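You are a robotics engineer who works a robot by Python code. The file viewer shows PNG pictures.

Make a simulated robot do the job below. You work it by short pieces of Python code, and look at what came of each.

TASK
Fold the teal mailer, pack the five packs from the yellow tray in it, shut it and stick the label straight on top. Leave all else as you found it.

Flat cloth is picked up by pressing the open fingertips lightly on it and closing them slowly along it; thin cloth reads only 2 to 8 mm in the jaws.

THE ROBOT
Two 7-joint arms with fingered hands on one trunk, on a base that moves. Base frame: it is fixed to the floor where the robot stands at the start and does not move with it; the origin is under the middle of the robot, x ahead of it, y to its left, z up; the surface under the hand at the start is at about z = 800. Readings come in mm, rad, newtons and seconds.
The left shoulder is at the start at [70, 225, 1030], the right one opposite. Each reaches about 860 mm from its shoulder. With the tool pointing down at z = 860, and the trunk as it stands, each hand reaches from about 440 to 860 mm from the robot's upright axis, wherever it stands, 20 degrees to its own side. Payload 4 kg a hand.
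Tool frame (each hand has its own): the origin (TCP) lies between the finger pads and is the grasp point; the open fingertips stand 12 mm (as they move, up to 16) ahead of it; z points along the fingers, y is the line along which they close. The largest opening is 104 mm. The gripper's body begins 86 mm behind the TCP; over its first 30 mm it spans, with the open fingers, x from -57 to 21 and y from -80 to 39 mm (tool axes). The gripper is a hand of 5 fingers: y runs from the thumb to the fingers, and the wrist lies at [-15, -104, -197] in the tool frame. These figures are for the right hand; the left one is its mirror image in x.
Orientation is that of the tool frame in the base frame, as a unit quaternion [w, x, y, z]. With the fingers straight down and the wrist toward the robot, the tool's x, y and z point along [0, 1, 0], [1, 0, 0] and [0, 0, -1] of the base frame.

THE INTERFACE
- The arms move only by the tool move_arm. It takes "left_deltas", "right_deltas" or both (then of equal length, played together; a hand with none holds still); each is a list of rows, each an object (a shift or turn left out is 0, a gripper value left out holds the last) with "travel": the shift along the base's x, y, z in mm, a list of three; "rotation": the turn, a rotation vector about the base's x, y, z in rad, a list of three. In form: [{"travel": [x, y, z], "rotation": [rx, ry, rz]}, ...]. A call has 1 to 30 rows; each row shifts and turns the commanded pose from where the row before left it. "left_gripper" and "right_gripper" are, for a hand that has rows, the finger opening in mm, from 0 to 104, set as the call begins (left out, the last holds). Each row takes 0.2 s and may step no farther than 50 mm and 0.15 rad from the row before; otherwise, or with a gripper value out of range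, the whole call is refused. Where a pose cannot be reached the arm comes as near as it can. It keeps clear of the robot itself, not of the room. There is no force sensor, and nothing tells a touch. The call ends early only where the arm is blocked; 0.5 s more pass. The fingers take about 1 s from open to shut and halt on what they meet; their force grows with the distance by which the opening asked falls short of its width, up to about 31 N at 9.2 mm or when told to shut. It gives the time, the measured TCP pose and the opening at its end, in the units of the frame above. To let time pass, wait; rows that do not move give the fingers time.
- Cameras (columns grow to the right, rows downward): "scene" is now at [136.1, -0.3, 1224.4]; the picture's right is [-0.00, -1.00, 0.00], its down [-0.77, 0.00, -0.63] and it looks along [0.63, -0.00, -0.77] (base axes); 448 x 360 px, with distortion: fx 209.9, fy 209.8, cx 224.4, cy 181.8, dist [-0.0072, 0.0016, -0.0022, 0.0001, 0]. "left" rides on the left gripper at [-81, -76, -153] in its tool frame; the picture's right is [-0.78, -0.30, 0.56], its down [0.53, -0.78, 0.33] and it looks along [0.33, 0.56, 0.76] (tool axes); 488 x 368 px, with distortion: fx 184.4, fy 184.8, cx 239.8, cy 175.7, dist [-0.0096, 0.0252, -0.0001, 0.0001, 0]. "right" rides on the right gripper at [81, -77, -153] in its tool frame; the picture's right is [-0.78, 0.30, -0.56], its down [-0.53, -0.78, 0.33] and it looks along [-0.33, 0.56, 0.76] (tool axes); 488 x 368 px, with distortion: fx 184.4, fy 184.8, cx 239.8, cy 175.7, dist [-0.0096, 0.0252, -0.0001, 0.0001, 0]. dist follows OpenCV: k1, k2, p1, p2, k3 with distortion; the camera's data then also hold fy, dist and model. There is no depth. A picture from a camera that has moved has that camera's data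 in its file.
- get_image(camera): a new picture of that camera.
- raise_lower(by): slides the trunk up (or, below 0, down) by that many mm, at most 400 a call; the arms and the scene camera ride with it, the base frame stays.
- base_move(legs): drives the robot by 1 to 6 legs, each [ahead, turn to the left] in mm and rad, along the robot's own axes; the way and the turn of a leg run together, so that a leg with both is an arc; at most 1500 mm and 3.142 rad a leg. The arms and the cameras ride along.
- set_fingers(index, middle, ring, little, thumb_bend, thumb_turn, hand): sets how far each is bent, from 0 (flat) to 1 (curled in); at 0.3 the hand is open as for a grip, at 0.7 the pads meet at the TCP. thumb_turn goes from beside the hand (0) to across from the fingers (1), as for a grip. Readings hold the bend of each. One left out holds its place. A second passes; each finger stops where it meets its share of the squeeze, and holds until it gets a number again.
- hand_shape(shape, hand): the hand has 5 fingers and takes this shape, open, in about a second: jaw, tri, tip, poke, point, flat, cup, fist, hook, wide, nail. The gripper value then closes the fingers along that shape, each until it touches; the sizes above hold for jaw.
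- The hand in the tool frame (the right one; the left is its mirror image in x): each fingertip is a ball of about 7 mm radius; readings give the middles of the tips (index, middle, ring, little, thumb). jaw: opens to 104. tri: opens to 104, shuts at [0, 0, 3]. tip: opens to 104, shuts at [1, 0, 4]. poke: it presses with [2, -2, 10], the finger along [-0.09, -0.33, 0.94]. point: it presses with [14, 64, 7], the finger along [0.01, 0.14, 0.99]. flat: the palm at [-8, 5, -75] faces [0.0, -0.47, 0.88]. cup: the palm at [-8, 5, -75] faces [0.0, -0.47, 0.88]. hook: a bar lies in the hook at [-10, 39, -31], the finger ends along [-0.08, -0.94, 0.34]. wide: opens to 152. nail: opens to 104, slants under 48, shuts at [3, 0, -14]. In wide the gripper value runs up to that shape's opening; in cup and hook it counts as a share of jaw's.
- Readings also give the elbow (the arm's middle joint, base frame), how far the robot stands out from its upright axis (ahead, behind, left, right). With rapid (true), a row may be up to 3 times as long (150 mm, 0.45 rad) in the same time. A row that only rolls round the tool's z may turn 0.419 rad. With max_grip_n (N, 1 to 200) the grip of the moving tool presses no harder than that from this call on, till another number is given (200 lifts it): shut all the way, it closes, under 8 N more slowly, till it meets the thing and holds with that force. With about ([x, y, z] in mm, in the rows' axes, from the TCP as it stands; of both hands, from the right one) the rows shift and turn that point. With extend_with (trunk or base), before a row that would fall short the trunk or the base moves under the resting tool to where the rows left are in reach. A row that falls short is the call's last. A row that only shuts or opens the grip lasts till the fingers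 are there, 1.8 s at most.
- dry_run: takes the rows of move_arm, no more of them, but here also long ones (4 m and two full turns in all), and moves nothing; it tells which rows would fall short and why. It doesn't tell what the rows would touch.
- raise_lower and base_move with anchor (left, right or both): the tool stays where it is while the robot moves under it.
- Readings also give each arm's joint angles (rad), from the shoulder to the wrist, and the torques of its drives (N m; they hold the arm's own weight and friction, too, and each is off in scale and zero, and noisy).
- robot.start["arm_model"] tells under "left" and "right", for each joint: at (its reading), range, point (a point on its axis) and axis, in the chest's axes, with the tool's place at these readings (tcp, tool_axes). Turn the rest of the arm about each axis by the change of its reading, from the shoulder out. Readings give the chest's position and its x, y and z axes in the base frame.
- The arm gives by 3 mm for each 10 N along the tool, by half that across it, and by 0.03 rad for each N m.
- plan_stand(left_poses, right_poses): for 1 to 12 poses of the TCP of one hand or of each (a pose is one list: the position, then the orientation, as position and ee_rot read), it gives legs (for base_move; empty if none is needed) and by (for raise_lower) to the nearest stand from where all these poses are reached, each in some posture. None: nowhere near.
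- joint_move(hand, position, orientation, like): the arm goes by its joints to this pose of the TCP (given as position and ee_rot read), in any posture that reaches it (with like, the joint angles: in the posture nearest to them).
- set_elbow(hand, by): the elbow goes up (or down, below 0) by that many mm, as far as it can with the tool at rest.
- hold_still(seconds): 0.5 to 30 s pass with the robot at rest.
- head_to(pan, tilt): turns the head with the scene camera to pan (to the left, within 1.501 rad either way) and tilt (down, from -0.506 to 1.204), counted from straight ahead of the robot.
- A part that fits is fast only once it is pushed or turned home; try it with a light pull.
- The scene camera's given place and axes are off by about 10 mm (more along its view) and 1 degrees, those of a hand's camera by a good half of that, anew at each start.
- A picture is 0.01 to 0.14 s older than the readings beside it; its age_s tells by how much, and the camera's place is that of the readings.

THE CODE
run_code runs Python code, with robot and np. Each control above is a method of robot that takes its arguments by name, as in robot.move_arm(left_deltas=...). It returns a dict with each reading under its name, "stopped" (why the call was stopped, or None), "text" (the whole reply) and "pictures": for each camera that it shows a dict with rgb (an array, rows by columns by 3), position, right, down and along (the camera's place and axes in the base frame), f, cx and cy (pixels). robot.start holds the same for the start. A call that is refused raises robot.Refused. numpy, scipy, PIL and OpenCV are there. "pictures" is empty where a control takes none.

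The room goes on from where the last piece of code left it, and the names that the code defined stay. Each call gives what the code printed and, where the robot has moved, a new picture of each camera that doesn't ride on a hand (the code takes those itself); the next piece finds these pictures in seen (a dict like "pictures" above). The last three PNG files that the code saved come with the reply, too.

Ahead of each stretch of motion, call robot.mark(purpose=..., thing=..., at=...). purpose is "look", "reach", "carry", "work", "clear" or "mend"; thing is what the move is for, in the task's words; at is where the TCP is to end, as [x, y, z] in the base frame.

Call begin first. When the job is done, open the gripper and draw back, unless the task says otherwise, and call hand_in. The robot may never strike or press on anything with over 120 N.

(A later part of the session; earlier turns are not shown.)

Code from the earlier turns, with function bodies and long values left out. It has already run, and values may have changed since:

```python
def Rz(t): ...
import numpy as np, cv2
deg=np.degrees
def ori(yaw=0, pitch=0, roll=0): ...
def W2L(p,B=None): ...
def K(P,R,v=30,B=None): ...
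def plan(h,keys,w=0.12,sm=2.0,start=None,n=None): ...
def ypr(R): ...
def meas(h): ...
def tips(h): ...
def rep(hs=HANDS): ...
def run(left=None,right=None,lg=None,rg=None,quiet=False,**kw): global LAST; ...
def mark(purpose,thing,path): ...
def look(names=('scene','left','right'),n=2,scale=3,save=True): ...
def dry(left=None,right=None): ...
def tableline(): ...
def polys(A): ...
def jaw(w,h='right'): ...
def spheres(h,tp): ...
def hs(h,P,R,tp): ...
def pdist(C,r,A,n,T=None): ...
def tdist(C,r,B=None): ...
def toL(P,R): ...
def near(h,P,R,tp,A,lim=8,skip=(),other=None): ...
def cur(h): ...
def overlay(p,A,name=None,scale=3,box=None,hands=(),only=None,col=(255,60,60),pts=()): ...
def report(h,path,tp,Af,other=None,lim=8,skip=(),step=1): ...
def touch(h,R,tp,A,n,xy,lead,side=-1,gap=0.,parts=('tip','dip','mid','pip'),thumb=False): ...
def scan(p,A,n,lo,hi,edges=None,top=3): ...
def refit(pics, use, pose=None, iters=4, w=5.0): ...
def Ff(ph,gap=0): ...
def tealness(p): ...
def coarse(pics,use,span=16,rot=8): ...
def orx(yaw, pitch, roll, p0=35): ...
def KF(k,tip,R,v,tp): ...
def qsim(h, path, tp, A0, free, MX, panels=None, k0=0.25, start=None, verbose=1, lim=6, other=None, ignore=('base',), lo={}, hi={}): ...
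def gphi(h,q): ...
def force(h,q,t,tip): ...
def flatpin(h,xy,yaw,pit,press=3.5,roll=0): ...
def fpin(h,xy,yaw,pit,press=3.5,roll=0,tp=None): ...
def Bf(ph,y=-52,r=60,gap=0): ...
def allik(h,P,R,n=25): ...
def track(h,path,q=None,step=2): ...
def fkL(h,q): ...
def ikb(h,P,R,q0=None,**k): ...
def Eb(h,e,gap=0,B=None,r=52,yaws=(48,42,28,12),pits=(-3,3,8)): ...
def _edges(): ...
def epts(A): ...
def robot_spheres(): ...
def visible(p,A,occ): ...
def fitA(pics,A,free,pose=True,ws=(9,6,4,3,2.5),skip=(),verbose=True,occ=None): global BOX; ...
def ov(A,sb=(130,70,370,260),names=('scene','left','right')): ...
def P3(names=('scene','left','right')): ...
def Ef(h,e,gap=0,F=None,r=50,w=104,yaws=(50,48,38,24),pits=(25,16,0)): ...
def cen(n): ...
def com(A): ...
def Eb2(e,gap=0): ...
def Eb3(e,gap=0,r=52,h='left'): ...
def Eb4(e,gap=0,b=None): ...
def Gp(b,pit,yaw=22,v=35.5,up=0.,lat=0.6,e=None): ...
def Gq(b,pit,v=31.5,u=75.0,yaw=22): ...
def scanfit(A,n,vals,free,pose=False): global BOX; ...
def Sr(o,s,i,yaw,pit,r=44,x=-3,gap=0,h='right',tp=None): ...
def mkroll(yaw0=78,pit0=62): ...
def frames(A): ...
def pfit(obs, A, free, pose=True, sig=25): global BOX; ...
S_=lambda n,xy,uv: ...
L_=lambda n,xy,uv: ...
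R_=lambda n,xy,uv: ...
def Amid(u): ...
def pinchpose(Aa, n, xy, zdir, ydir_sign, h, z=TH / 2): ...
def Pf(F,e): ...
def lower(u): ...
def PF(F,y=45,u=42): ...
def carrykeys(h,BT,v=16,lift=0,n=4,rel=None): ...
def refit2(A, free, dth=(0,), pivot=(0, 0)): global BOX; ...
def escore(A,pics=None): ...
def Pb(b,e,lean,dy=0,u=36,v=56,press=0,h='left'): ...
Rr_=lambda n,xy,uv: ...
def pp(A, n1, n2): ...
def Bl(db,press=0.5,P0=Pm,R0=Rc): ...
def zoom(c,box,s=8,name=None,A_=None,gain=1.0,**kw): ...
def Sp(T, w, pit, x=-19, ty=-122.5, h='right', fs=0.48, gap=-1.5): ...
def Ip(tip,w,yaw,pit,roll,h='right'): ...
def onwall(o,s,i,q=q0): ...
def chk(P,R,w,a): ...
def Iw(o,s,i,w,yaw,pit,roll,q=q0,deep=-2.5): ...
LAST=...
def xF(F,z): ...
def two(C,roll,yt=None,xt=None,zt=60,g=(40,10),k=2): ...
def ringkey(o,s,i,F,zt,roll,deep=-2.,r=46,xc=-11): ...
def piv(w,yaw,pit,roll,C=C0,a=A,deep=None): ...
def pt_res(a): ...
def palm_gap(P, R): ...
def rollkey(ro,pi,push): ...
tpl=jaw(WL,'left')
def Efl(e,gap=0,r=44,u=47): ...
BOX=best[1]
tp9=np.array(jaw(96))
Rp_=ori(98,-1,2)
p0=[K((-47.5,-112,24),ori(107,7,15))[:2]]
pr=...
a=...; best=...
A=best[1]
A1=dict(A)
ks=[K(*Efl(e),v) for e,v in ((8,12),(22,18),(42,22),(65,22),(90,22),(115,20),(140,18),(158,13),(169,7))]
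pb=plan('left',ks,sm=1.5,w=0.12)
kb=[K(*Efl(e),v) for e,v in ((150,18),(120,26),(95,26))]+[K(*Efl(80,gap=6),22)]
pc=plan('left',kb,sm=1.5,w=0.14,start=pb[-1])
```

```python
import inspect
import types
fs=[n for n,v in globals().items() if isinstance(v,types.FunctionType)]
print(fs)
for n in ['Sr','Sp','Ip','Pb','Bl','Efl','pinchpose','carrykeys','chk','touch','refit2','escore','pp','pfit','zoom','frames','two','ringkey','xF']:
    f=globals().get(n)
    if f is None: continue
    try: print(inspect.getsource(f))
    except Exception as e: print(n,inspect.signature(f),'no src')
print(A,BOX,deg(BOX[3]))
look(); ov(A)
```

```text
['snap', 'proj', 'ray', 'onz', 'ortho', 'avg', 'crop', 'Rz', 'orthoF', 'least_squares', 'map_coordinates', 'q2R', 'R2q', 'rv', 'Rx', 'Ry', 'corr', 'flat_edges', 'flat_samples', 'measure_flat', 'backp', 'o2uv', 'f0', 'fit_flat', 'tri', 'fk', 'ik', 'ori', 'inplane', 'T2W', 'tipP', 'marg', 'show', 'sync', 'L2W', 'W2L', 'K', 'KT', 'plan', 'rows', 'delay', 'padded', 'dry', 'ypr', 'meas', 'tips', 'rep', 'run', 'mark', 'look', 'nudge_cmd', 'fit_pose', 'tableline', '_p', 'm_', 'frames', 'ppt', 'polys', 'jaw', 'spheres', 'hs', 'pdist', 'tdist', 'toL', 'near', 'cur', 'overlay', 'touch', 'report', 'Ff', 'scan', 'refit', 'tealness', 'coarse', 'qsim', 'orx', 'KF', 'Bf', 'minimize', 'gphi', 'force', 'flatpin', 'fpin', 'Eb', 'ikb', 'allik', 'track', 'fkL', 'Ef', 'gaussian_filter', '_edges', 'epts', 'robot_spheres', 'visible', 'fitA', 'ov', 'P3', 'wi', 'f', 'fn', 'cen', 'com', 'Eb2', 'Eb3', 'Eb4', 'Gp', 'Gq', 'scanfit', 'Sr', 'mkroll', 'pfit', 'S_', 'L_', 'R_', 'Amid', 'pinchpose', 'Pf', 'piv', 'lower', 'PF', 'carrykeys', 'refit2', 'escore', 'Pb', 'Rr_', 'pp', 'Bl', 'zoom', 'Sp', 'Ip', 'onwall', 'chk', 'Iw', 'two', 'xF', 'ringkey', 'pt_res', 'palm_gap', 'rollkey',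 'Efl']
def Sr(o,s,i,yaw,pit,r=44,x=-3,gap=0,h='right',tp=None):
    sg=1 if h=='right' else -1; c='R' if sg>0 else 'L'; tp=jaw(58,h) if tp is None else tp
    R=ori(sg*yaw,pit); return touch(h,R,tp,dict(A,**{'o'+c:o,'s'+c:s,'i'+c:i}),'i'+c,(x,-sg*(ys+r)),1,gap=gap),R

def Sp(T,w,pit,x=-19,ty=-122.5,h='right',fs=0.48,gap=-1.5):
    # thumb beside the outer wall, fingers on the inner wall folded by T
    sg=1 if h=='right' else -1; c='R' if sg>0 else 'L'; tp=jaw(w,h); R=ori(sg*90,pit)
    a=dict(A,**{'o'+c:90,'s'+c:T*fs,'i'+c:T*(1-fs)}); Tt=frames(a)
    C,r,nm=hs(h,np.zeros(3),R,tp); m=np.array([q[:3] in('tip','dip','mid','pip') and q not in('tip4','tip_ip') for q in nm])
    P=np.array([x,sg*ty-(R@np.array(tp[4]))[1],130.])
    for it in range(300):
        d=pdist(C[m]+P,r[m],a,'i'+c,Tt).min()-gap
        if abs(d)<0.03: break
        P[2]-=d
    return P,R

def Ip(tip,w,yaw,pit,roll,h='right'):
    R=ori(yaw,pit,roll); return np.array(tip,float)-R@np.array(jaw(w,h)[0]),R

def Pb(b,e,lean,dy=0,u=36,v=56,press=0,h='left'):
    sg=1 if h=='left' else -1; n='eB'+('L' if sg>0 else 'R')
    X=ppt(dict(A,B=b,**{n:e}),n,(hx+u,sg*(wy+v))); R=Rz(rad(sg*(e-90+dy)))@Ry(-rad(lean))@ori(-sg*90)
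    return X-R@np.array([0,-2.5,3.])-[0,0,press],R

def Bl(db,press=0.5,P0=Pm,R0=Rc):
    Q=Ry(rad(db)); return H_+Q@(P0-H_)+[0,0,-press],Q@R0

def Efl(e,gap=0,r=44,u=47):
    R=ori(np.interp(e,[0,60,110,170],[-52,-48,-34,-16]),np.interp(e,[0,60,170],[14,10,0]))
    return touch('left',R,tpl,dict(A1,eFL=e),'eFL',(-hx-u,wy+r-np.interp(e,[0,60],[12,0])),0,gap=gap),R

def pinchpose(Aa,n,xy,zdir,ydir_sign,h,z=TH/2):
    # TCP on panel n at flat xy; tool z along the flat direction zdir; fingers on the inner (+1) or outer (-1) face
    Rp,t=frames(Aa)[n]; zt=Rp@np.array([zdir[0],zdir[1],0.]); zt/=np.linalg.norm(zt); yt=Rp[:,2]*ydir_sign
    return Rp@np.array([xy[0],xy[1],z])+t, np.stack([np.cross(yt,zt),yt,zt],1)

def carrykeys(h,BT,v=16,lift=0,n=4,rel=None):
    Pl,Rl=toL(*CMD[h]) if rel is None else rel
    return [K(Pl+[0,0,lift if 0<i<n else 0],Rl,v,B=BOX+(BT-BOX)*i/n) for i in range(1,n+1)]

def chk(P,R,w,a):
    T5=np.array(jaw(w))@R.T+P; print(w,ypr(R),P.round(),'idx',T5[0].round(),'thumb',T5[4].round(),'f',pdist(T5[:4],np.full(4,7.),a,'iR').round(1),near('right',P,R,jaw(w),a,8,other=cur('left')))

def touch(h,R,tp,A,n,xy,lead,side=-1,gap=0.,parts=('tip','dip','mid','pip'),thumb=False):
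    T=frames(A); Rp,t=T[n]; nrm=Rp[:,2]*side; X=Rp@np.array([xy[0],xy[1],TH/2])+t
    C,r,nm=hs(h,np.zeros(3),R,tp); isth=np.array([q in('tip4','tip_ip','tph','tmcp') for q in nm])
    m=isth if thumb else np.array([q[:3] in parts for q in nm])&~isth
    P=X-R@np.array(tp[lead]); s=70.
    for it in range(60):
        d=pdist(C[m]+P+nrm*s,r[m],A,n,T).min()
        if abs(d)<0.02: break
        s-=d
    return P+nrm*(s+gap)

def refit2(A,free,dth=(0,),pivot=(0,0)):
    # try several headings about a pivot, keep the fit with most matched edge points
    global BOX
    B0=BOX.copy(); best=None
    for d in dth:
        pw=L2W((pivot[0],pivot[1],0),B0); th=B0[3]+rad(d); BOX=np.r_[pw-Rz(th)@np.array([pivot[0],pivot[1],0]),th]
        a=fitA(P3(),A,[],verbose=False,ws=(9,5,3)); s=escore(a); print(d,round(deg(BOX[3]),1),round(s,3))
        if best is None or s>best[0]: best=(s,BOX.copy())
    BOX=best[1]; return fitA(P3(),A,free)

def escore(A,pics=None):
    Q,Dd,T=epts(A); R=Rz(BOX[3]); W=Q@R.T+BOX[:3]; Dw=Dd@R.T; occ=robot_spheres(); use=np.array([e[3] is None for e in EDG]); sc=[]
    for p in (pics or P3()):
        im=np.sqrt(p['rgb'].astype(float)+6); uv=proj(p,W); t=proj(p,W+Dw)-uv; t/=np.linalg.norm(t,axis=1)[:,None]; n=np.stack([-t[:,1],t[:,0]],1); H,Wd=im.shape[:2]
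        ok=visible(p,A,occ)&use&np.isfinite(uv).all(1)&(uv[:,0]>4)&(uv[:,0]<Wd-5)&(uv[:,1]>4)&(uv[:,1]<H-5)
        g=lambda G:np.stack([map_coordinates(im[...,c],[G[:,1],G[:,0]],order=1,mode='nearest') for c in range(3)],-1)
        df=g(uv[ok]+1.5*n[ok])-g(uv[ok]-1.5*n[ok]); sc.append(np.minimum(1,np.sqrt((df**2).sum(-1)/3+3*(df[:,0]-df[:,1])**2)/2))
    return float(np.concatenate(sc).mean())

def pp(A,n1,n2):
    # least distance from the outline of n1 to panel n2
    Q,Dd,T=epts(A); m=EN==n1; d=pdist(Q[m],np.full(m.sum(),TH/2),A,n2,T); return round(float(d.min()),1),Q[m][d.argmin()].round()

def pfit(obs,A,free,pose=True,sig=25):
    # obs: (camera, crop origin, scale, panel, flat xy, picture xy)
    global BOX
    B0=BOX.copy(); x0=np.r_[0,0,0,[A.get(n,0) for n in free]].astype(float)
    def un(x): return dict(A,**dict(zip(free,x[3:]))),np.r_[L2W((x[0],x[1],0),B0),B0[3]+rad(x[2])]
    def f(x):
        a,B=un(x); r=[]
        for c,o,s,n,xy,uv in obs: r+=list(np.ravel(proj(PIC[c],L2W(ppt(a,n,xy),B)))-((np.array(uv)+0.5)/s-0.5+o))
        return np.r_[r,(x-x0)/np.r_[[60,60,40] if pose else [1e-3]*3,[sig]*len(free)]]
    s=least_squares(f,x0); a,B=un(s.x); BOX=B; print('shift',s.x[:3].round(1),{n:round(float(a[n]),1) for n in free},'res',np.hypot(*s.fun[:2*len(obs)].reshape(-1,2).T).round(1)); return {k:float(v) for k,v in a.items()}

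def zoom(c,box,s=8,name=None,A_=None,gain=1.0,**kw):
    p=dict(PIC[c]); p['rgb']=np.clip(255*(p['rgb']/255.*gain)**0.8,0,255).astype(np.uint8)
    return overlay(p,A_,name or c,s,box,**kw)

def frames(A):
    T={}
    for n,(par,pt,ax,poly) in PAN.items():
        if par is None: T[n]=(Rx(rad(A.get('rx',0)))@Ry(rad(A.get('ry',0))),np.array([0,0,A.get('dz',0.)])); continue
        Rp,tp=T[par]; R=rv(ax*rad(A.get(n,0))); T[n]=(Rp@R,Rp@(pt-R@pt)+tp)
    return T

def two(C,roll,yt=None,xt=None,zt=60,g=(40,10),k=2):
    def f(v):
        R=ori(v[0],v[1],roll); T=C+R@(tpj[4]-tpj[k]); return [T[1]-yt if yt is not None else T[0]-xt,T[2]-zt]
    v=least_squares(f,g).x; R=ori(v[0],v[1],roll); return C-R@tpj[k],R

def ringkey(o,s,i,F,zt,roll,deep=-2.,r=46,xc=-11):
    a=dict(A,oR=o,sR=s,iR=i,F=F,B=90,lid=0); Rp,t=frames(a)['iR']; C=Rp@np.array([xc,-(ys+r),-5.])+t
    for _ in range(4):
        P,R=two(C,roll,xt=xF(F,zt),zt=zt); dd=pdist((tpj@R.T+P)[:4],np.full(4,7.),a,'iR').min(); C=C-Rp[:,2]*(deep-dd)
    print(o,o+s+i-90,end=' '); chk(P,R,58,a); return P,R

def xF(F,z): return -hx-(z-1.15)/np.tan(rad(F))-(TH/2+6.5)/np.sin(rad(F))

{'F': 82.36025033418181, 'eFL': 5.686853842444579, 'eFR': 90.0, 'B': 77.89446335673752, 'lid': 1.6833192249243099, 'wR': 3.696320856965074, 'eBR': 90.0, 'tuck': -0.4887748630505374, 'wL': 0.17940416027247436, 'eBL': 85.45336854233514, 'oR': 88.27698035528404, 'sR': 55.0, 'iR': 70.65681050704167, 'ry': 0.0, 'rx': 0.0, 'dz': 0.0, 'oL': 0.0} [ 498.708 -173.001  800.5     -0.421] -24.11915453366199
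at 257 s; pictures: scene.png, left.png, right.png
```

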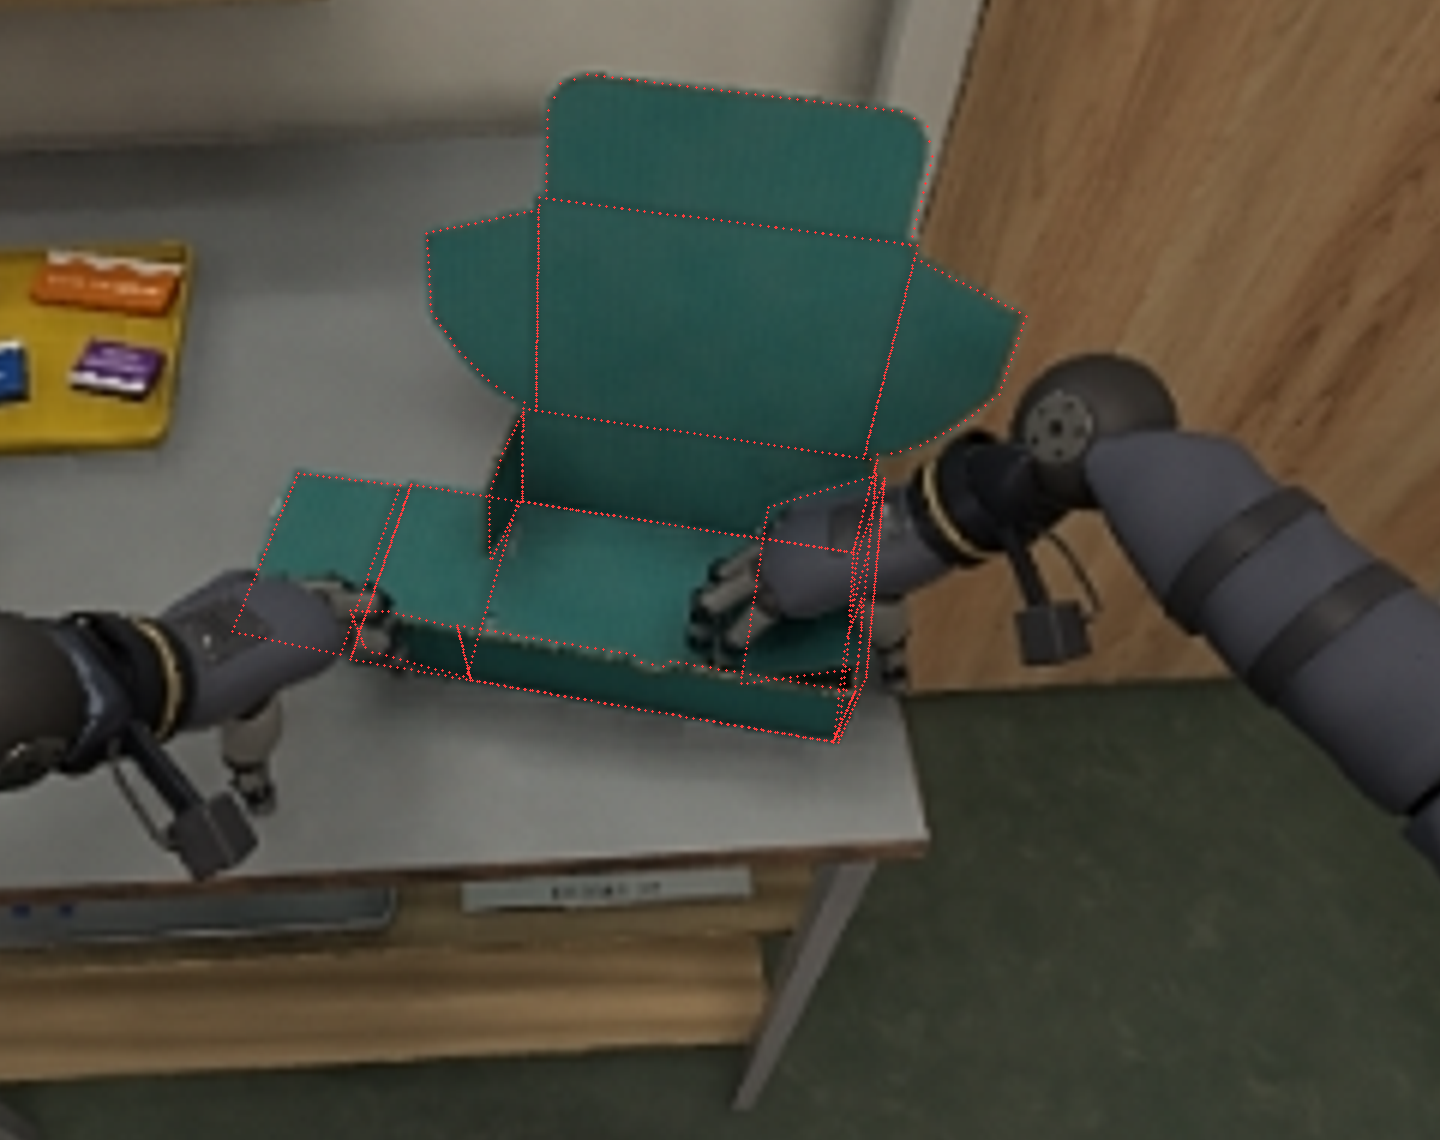

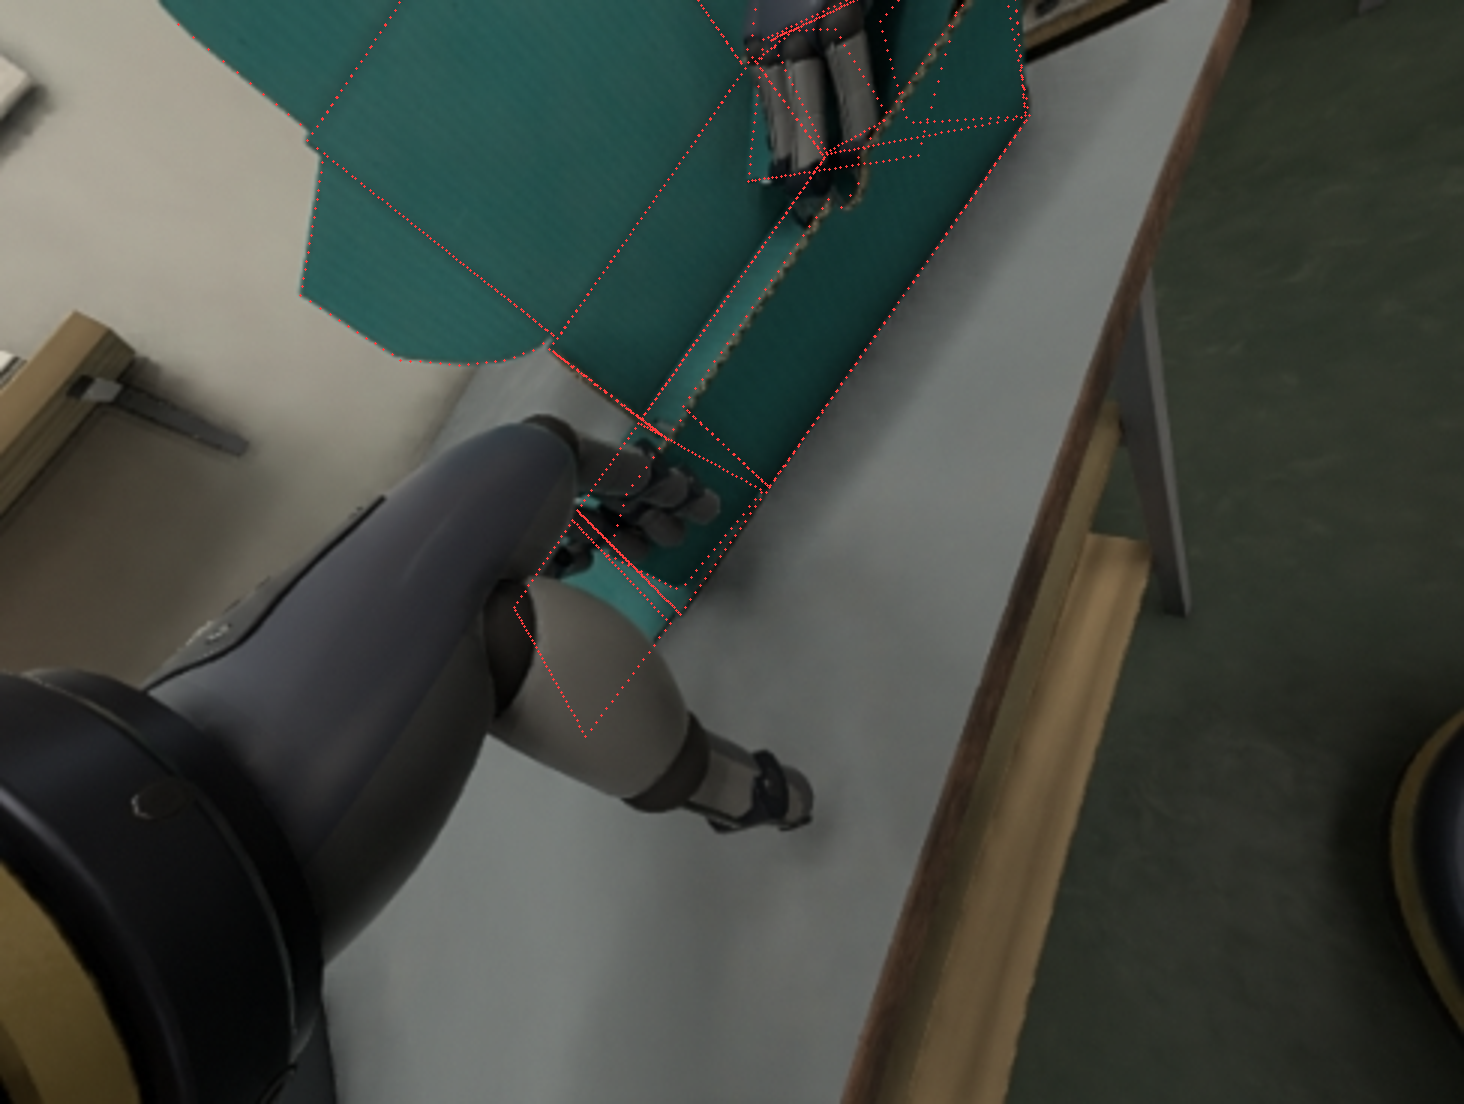

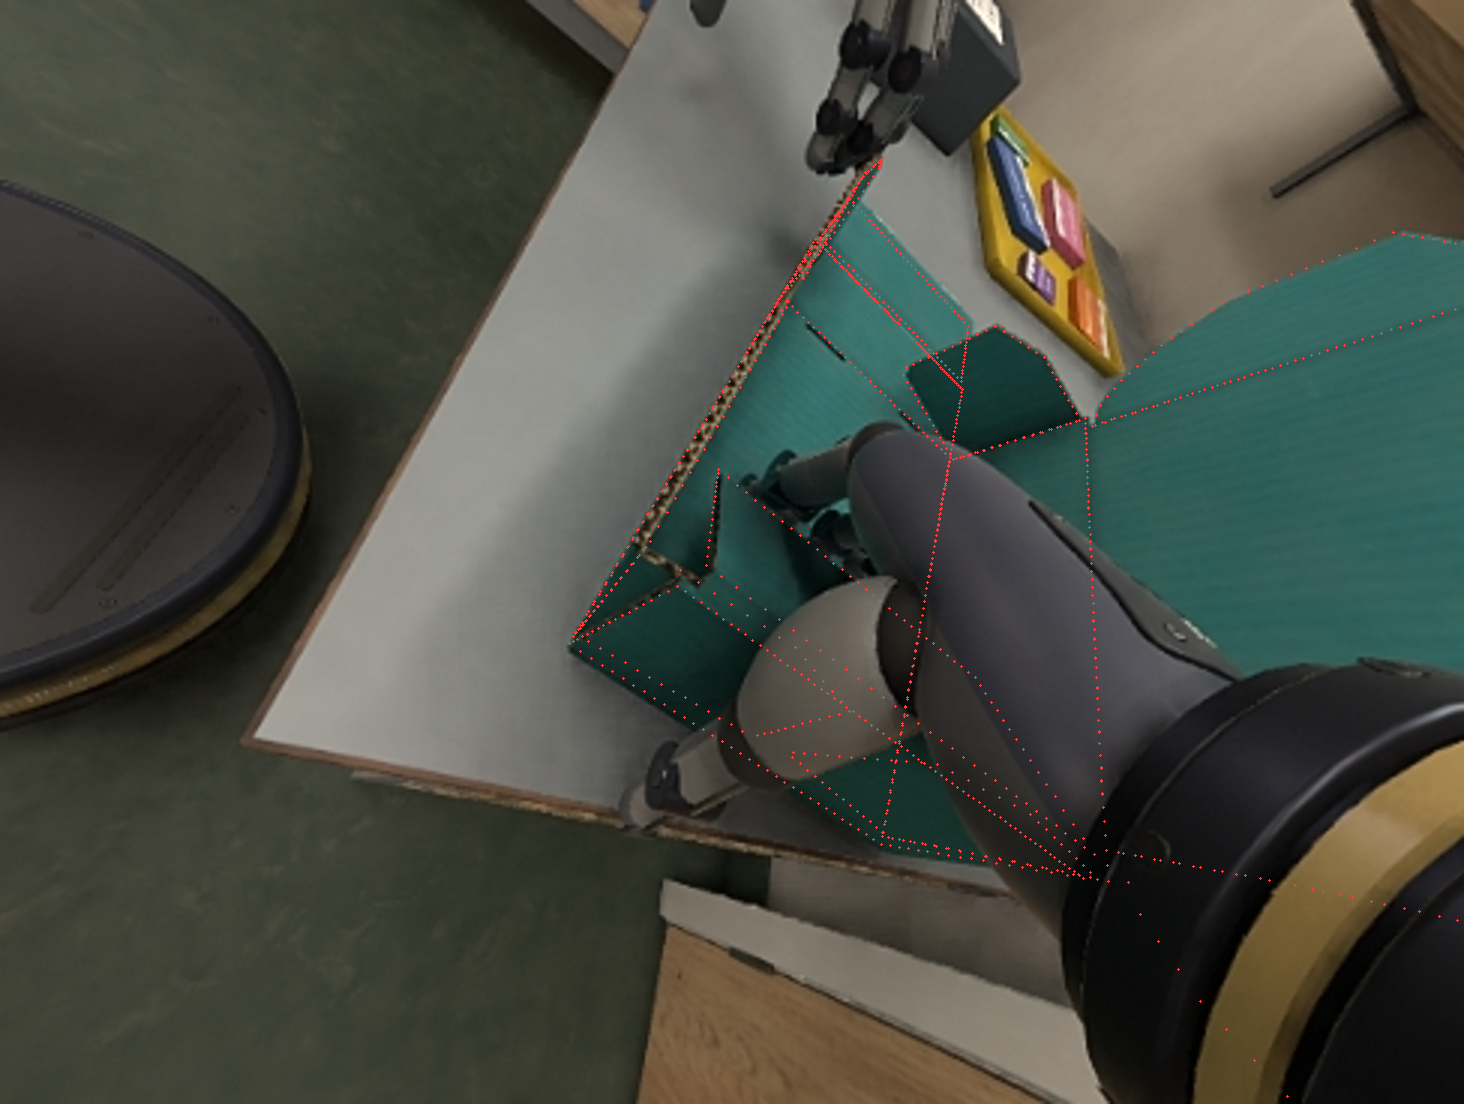

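```python
print(len(pb), len(pc))
for P,R in (pb+pc)[::3]: print(W2L(P).round(),ypr(Rz(-BOX[3])@R))
mark('work','teal mailer: fold the left front ear in',pb); run(left=pb+pc); rep()
look(); A=fitA(P3(),dict(A,eFL=86),['F','eFL','B','eBL']); print(escore(A)); ov(A)
```

```text
15 6
[-143.  172.   50.] [-31.    8.7  -0.1]
[-133.  190.   37.] [-49.5  12.9  -0.1]
[-81. 184.  45.] [-47.2  10.1  -0. ]
[-77. 129.  52.] [-31.    4.6  -0. ]
[-102.   94.   53.] [-19.1   0.9  -0. ]
[-105.   92.   53.] [-18.1   0.6  -0. ]
[-72. 147.  51.] [-36.    6.1  -0. ]
t 261.5 stopped: None
  left at [-72.4 172.9  46.9] ypr [-42.4   8.4   0. ] err [-0.6 -1.4 -1.9] rot [-0.003 -0.003  0.   ] w 89.3
    q [0.813, 0.721, -1.223, 1.583, 1.244, -0.623, -0.318] tq [17.67, 4.47, 8.7, 3.99, 0.08, 0.95, -0.08] elbow [-428.  423.  290.]
t 261.5 stopped: None
  left at [-72.4 172.9  46.9] ypr [-42.4   8.4   0. ] err [-0.6 -1.4 -1.9] rot [-0.003 -0.003  0.   ] w 89.3
    q [0.813, 0.721, -1.223, 1.583, 1.244, -0.623, -0.318] tq [17.67, 4.47, 8.7, 3.99, 0.08, 0.95, -0.08] elbow [-428.  423.  290.]
  right at [-33.1 -86.1  13.9] ypr [94.5  0.5  1.4] err [2.  1.7 7.9] rot [ 0.026 -0.009 -0.001] w 92.7
    q [0.576, 0.585, -0.745, 1.389, 1.356, -1.175, -1.04] tq [9.55, 3.35, 0.37, 1.32, -0.28, -0.37, -0.09] elbow [-243. -385.  234.]
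shift [ 0.8  1.7 -0.7] {'F': '83.2(0.2)', 'eFL': '85.2(0.6)', 'B': '77.9(0.2)', 'eBL': '84.3(0.6)'} n [362, 209, 222] rms 0.43
0.9350107219995435
at 261 s; pictures: scene, scene.png, left.png, right.png
```

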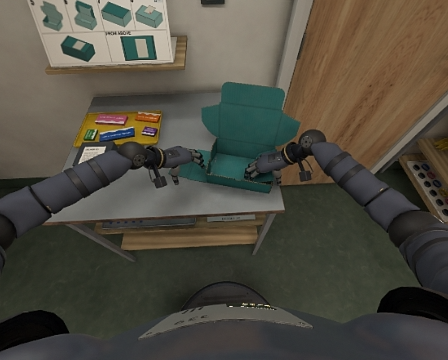

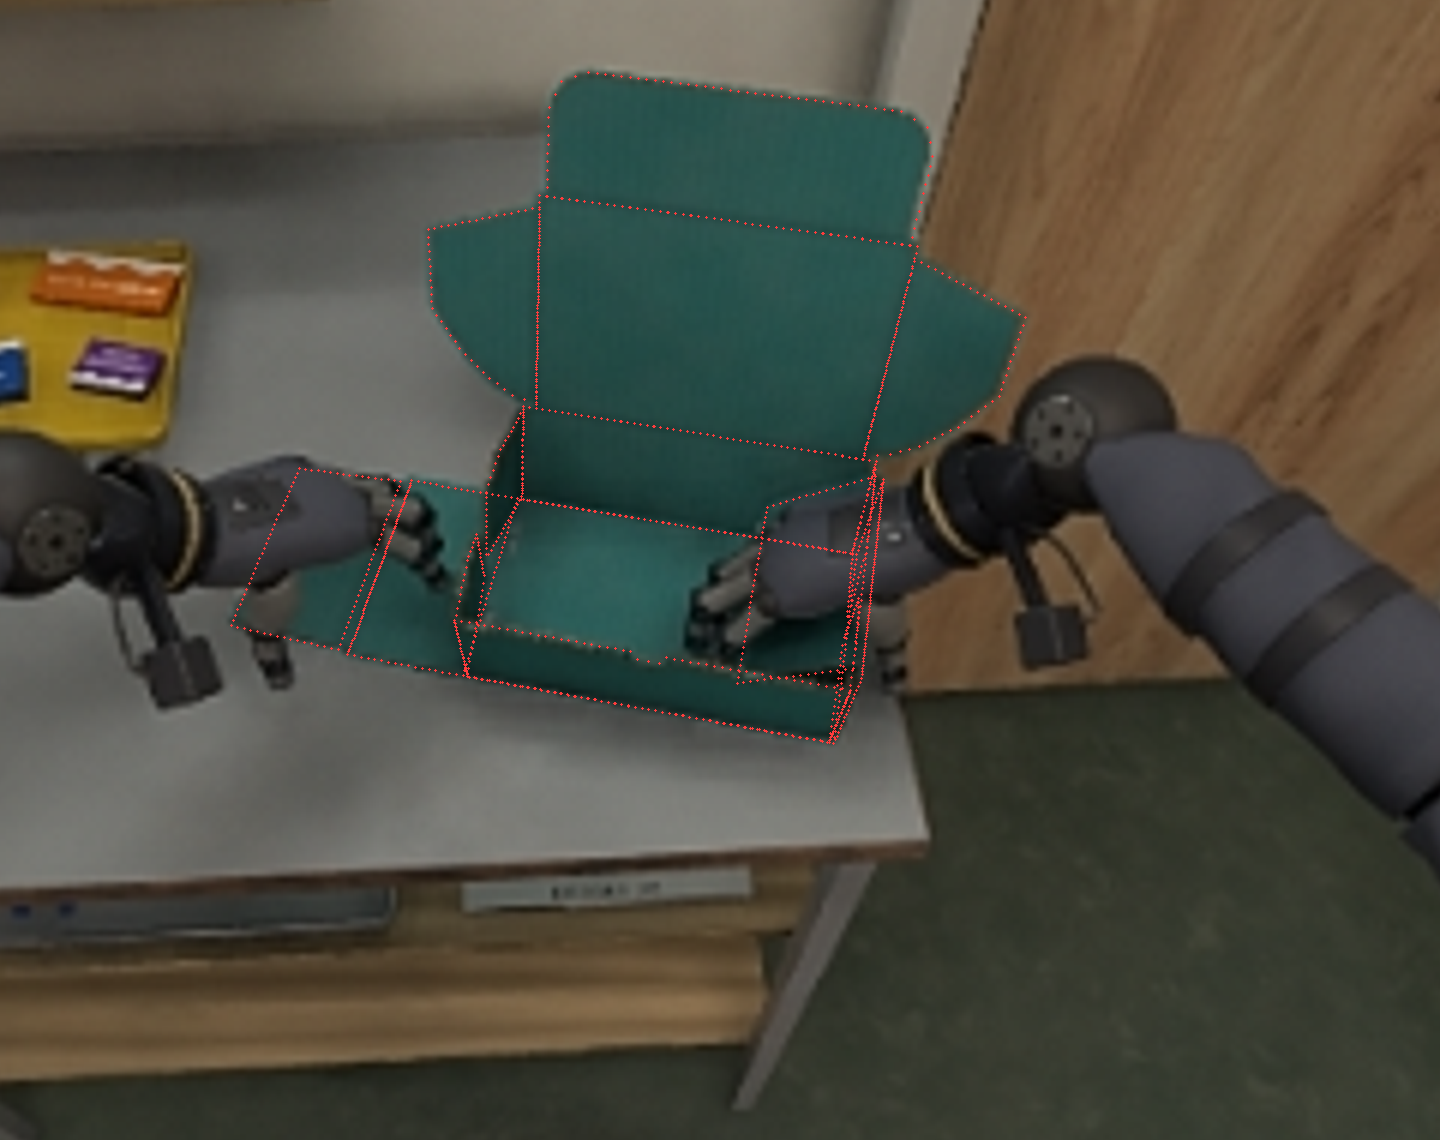

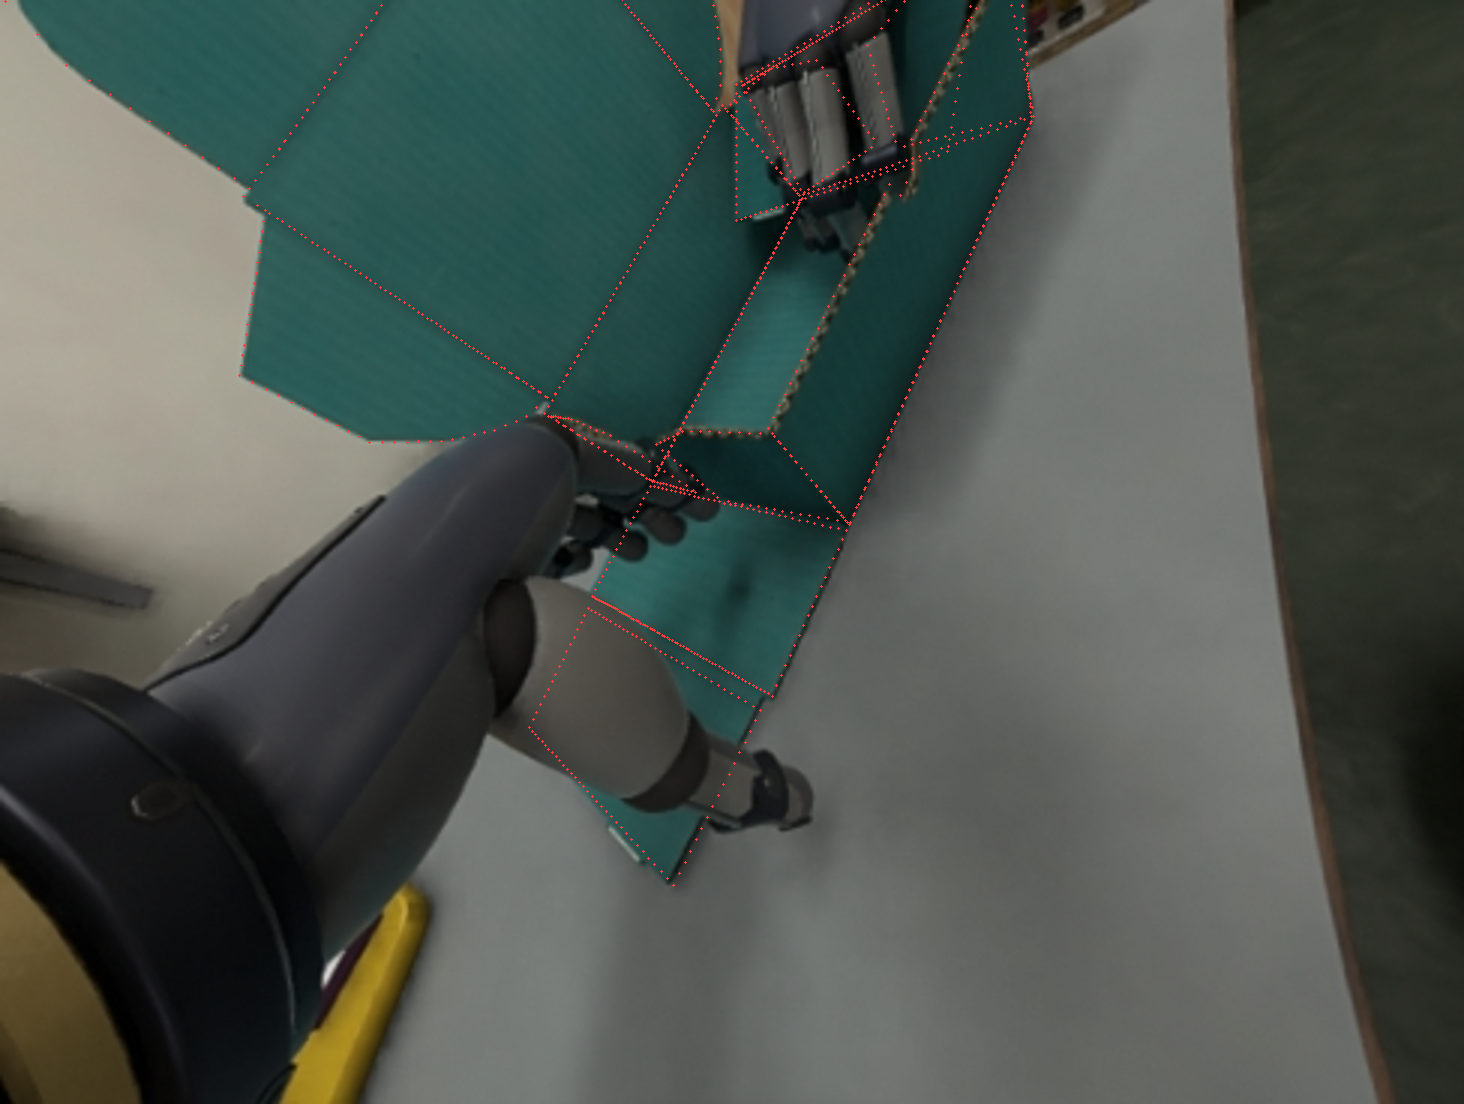

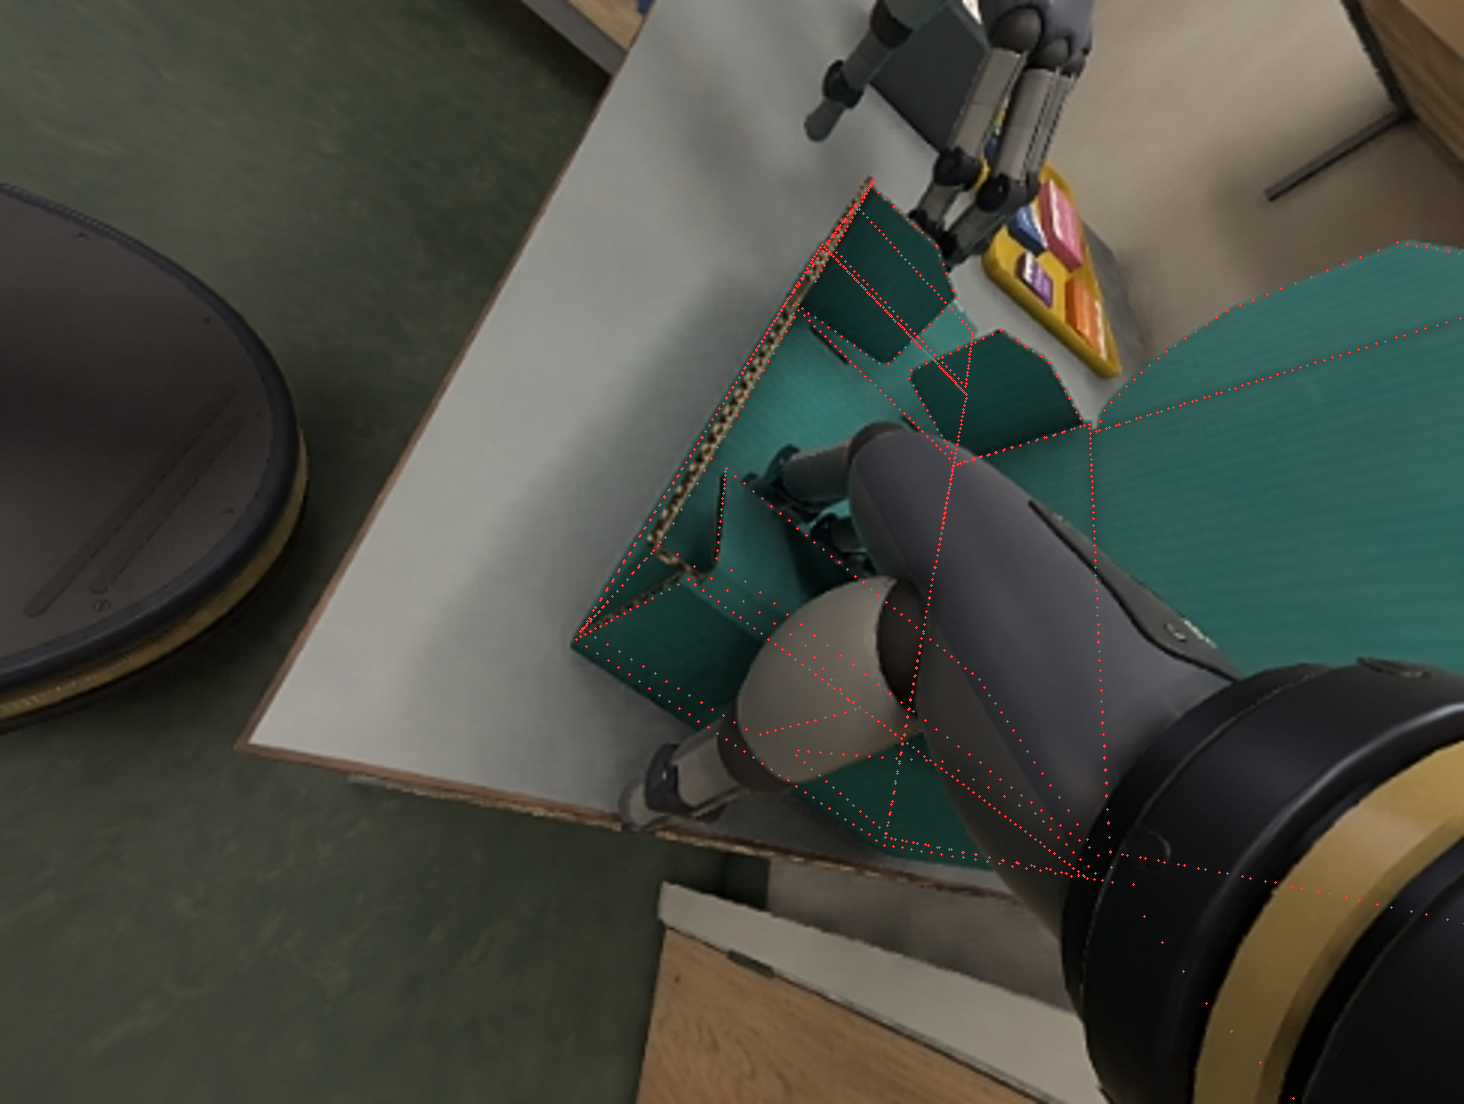

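```python
def chkh(h,P,R,w,a,lim=8,tp=None,skip=()):
    tp=jaw(w,h) if tp is None else tp; T5=np.array(tp)@R.T+P; o='left' if h=='right' else 'right'
    print(h[0],w,ypr(R),P.round(),'idx',T5[0].round(),'thumb',T5[4].round(),near(h,P,R,tp,a,lim,skip,other=cur(o)))
def chkpath(h,path,w,a,step=1,lim=8,skip=()):
    for i,(P,R) in enumerate(path):
        if i%step==0 or i==len(path)-1: chkh(h,*toL(P,R),w(i) if callable(w) else w,a,lim,skip=skip)
for b in (78,84,90,93):
    P,R=Pb(b,88,35); chkh('left',P,R,4,dict(A,B=b,eBL=88))
P,R=Pb(78,86,35); 
keys=[K((-70,160,85),ori(-60,5,0)@np.eye(3),34),K(P-R[:,2]*66+[0,2,0],R,34),K(P,R,22)]
p1=plan('left',keys,w=0.14)
chkpath('left',p1,lambda i:max(44,90-20*i),A)
dry(left=p1)
```

```text
l 4 [-92.  -0.  35.] [ 22. 109.  50.] idx [ 19. 100.  44.] thumb [ 24. 119.  48.] ['eBL~tip4 -1']
l 4 [-92.  -0.  35.] [ 18. 109.  45.] idx [ 15. 100.  39.] thumb [ 20. 119.  43.] ['eBL~tip4 -1']
l 4 [-92.  -0.  35.] [ 14. 109.  40.] idx [ 11. 100.  33.] thumb [ 16. 119.  37.] ['eBL~tip4 -1']
l 4 [-92.  -0.  35.] [ 12. 109.  37.] idx [  9. 100.  30.] thumb [ 14. 119.  34.] ['eBL~tip4 -1']
l 90 [-43.7   7.8   0.1] [-74. 170.  53.] idx [-41. 130.  57.] thumb [-112.  206.   43.] ['eFL~dip0 6']
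l 70 [-49.1   6.9   0.1] [-73. 167.  63.] idx [-50. 132.  65.] thumb [-100.  199.   56.] ['eFL~dip0 6']
l 50 [-56.3   5.8   0.6] [-70. 162.  77.] idx [-58. 132.  77.] thumb [-88. 189.  71.] []
l 44 [-62.4   5.6   3.4] [-65. 156.  86.] idx [-57. 128.  85.] thumb [-78. 182.  80.] []
l 44 [-67.5   5.8   8.6] [-57. 149.  90.] idx [-51. 120.  88.] thumb [-67. 177.  84.] []
l 44 [-72.5   5.7  14.3] [-48. 142.  93.] idx [-45. 113.  91.] thumb [-56. 171.  87.] []
l 44 [-77.7   5.1  19.9] [-40. 135.  96.] idx [-39. 106.  93.] thumb [-44. 165.  91.] []
l 44 [-83.1   3.9  25.4] [-31. 128.  99.] idx [-32.  99.  95.] thumb [-32. 158.  95.] []
l 44 [-88.8   2.1  30.7] [-22. 122. 102.] idx [-25.  93.  96.] thumb [-21. 151.  98.] []
l 44 [-92.8   0.5  34. ] [-12. 117.  97.] idx [-17.  88.  91.] thumb [ -9. 146.  95.] []
l 44 [-94.  -0.  35.] [ -1. 114.  84.] idx [-6. 86. 78.] thumb [  2. 144.  82.] []
l 44 [-94.  -0.  35.] [ 11. 113.  67.] idx [ 6. 84. 61.] thumb [ 14. 142.  65.] []
l 44 [-94.  -0.  35.] [ 19. 112.  55.] idx [14. 83. 49.] thumb [ 23. 141.  53.] []
l 44 [-94.  -0.  35.] [ 22. 111.  50.] idx [17. 83. 44.] thumb [ 26. 141.  48.] []
dry 14 rows: every row is in reach
at 261 s; pictures: scene
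```

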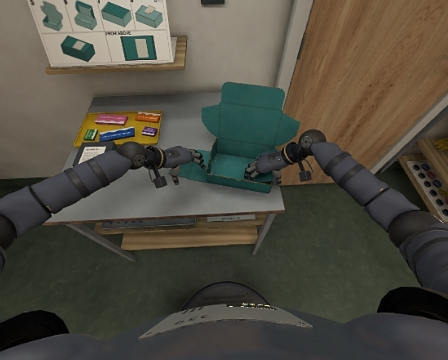

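```python
mark('reach','teal mailer: left back ear',p1); run(left=p1,lg=44)
look(save=False); A=fitA(P3(),A,['F','eFL','B','eBL']); print(escore(A)); print(tips('left').round())
zoom('left',(120,40,400,280),5,A_=A); zoom('right',(200,40,420,220),6,A_=A)
```

```text
t 265.3 stopped: None
  left at [ 22.9 110.1  50.2] ypr [-93.8   0.2  35.1] err [ 0.5 -1.1 -0.2] rot [-0.003 -0.002  0.002] w 44.5
    q [0.908, 0.394, -1.19, 1.175, 1.606, -0.742, -1.731] tq [22.75, 0.11, 7.35, 4.43, 0.39, 0.51, -0.06] elbow [-352.  336.  280.]
shift [-0.5  0.3  0.1] {'F': '83.5(0.1)', 'eFL': '85.0(0.6)', 'B': '77.3(0.1)', 'eBL': '84.5(0.4)'} n [316, 275, 190] rms 0.45
0.9132548747999848
[[ 19.  81.  43.]
 [ 33.  80.  53.]
 [ 44.  79.  66.]
 [ 49.  76.  87.]
 [ 28. 139.  48.]]
at 265 s; pictures: scene, left.png, right.png
```

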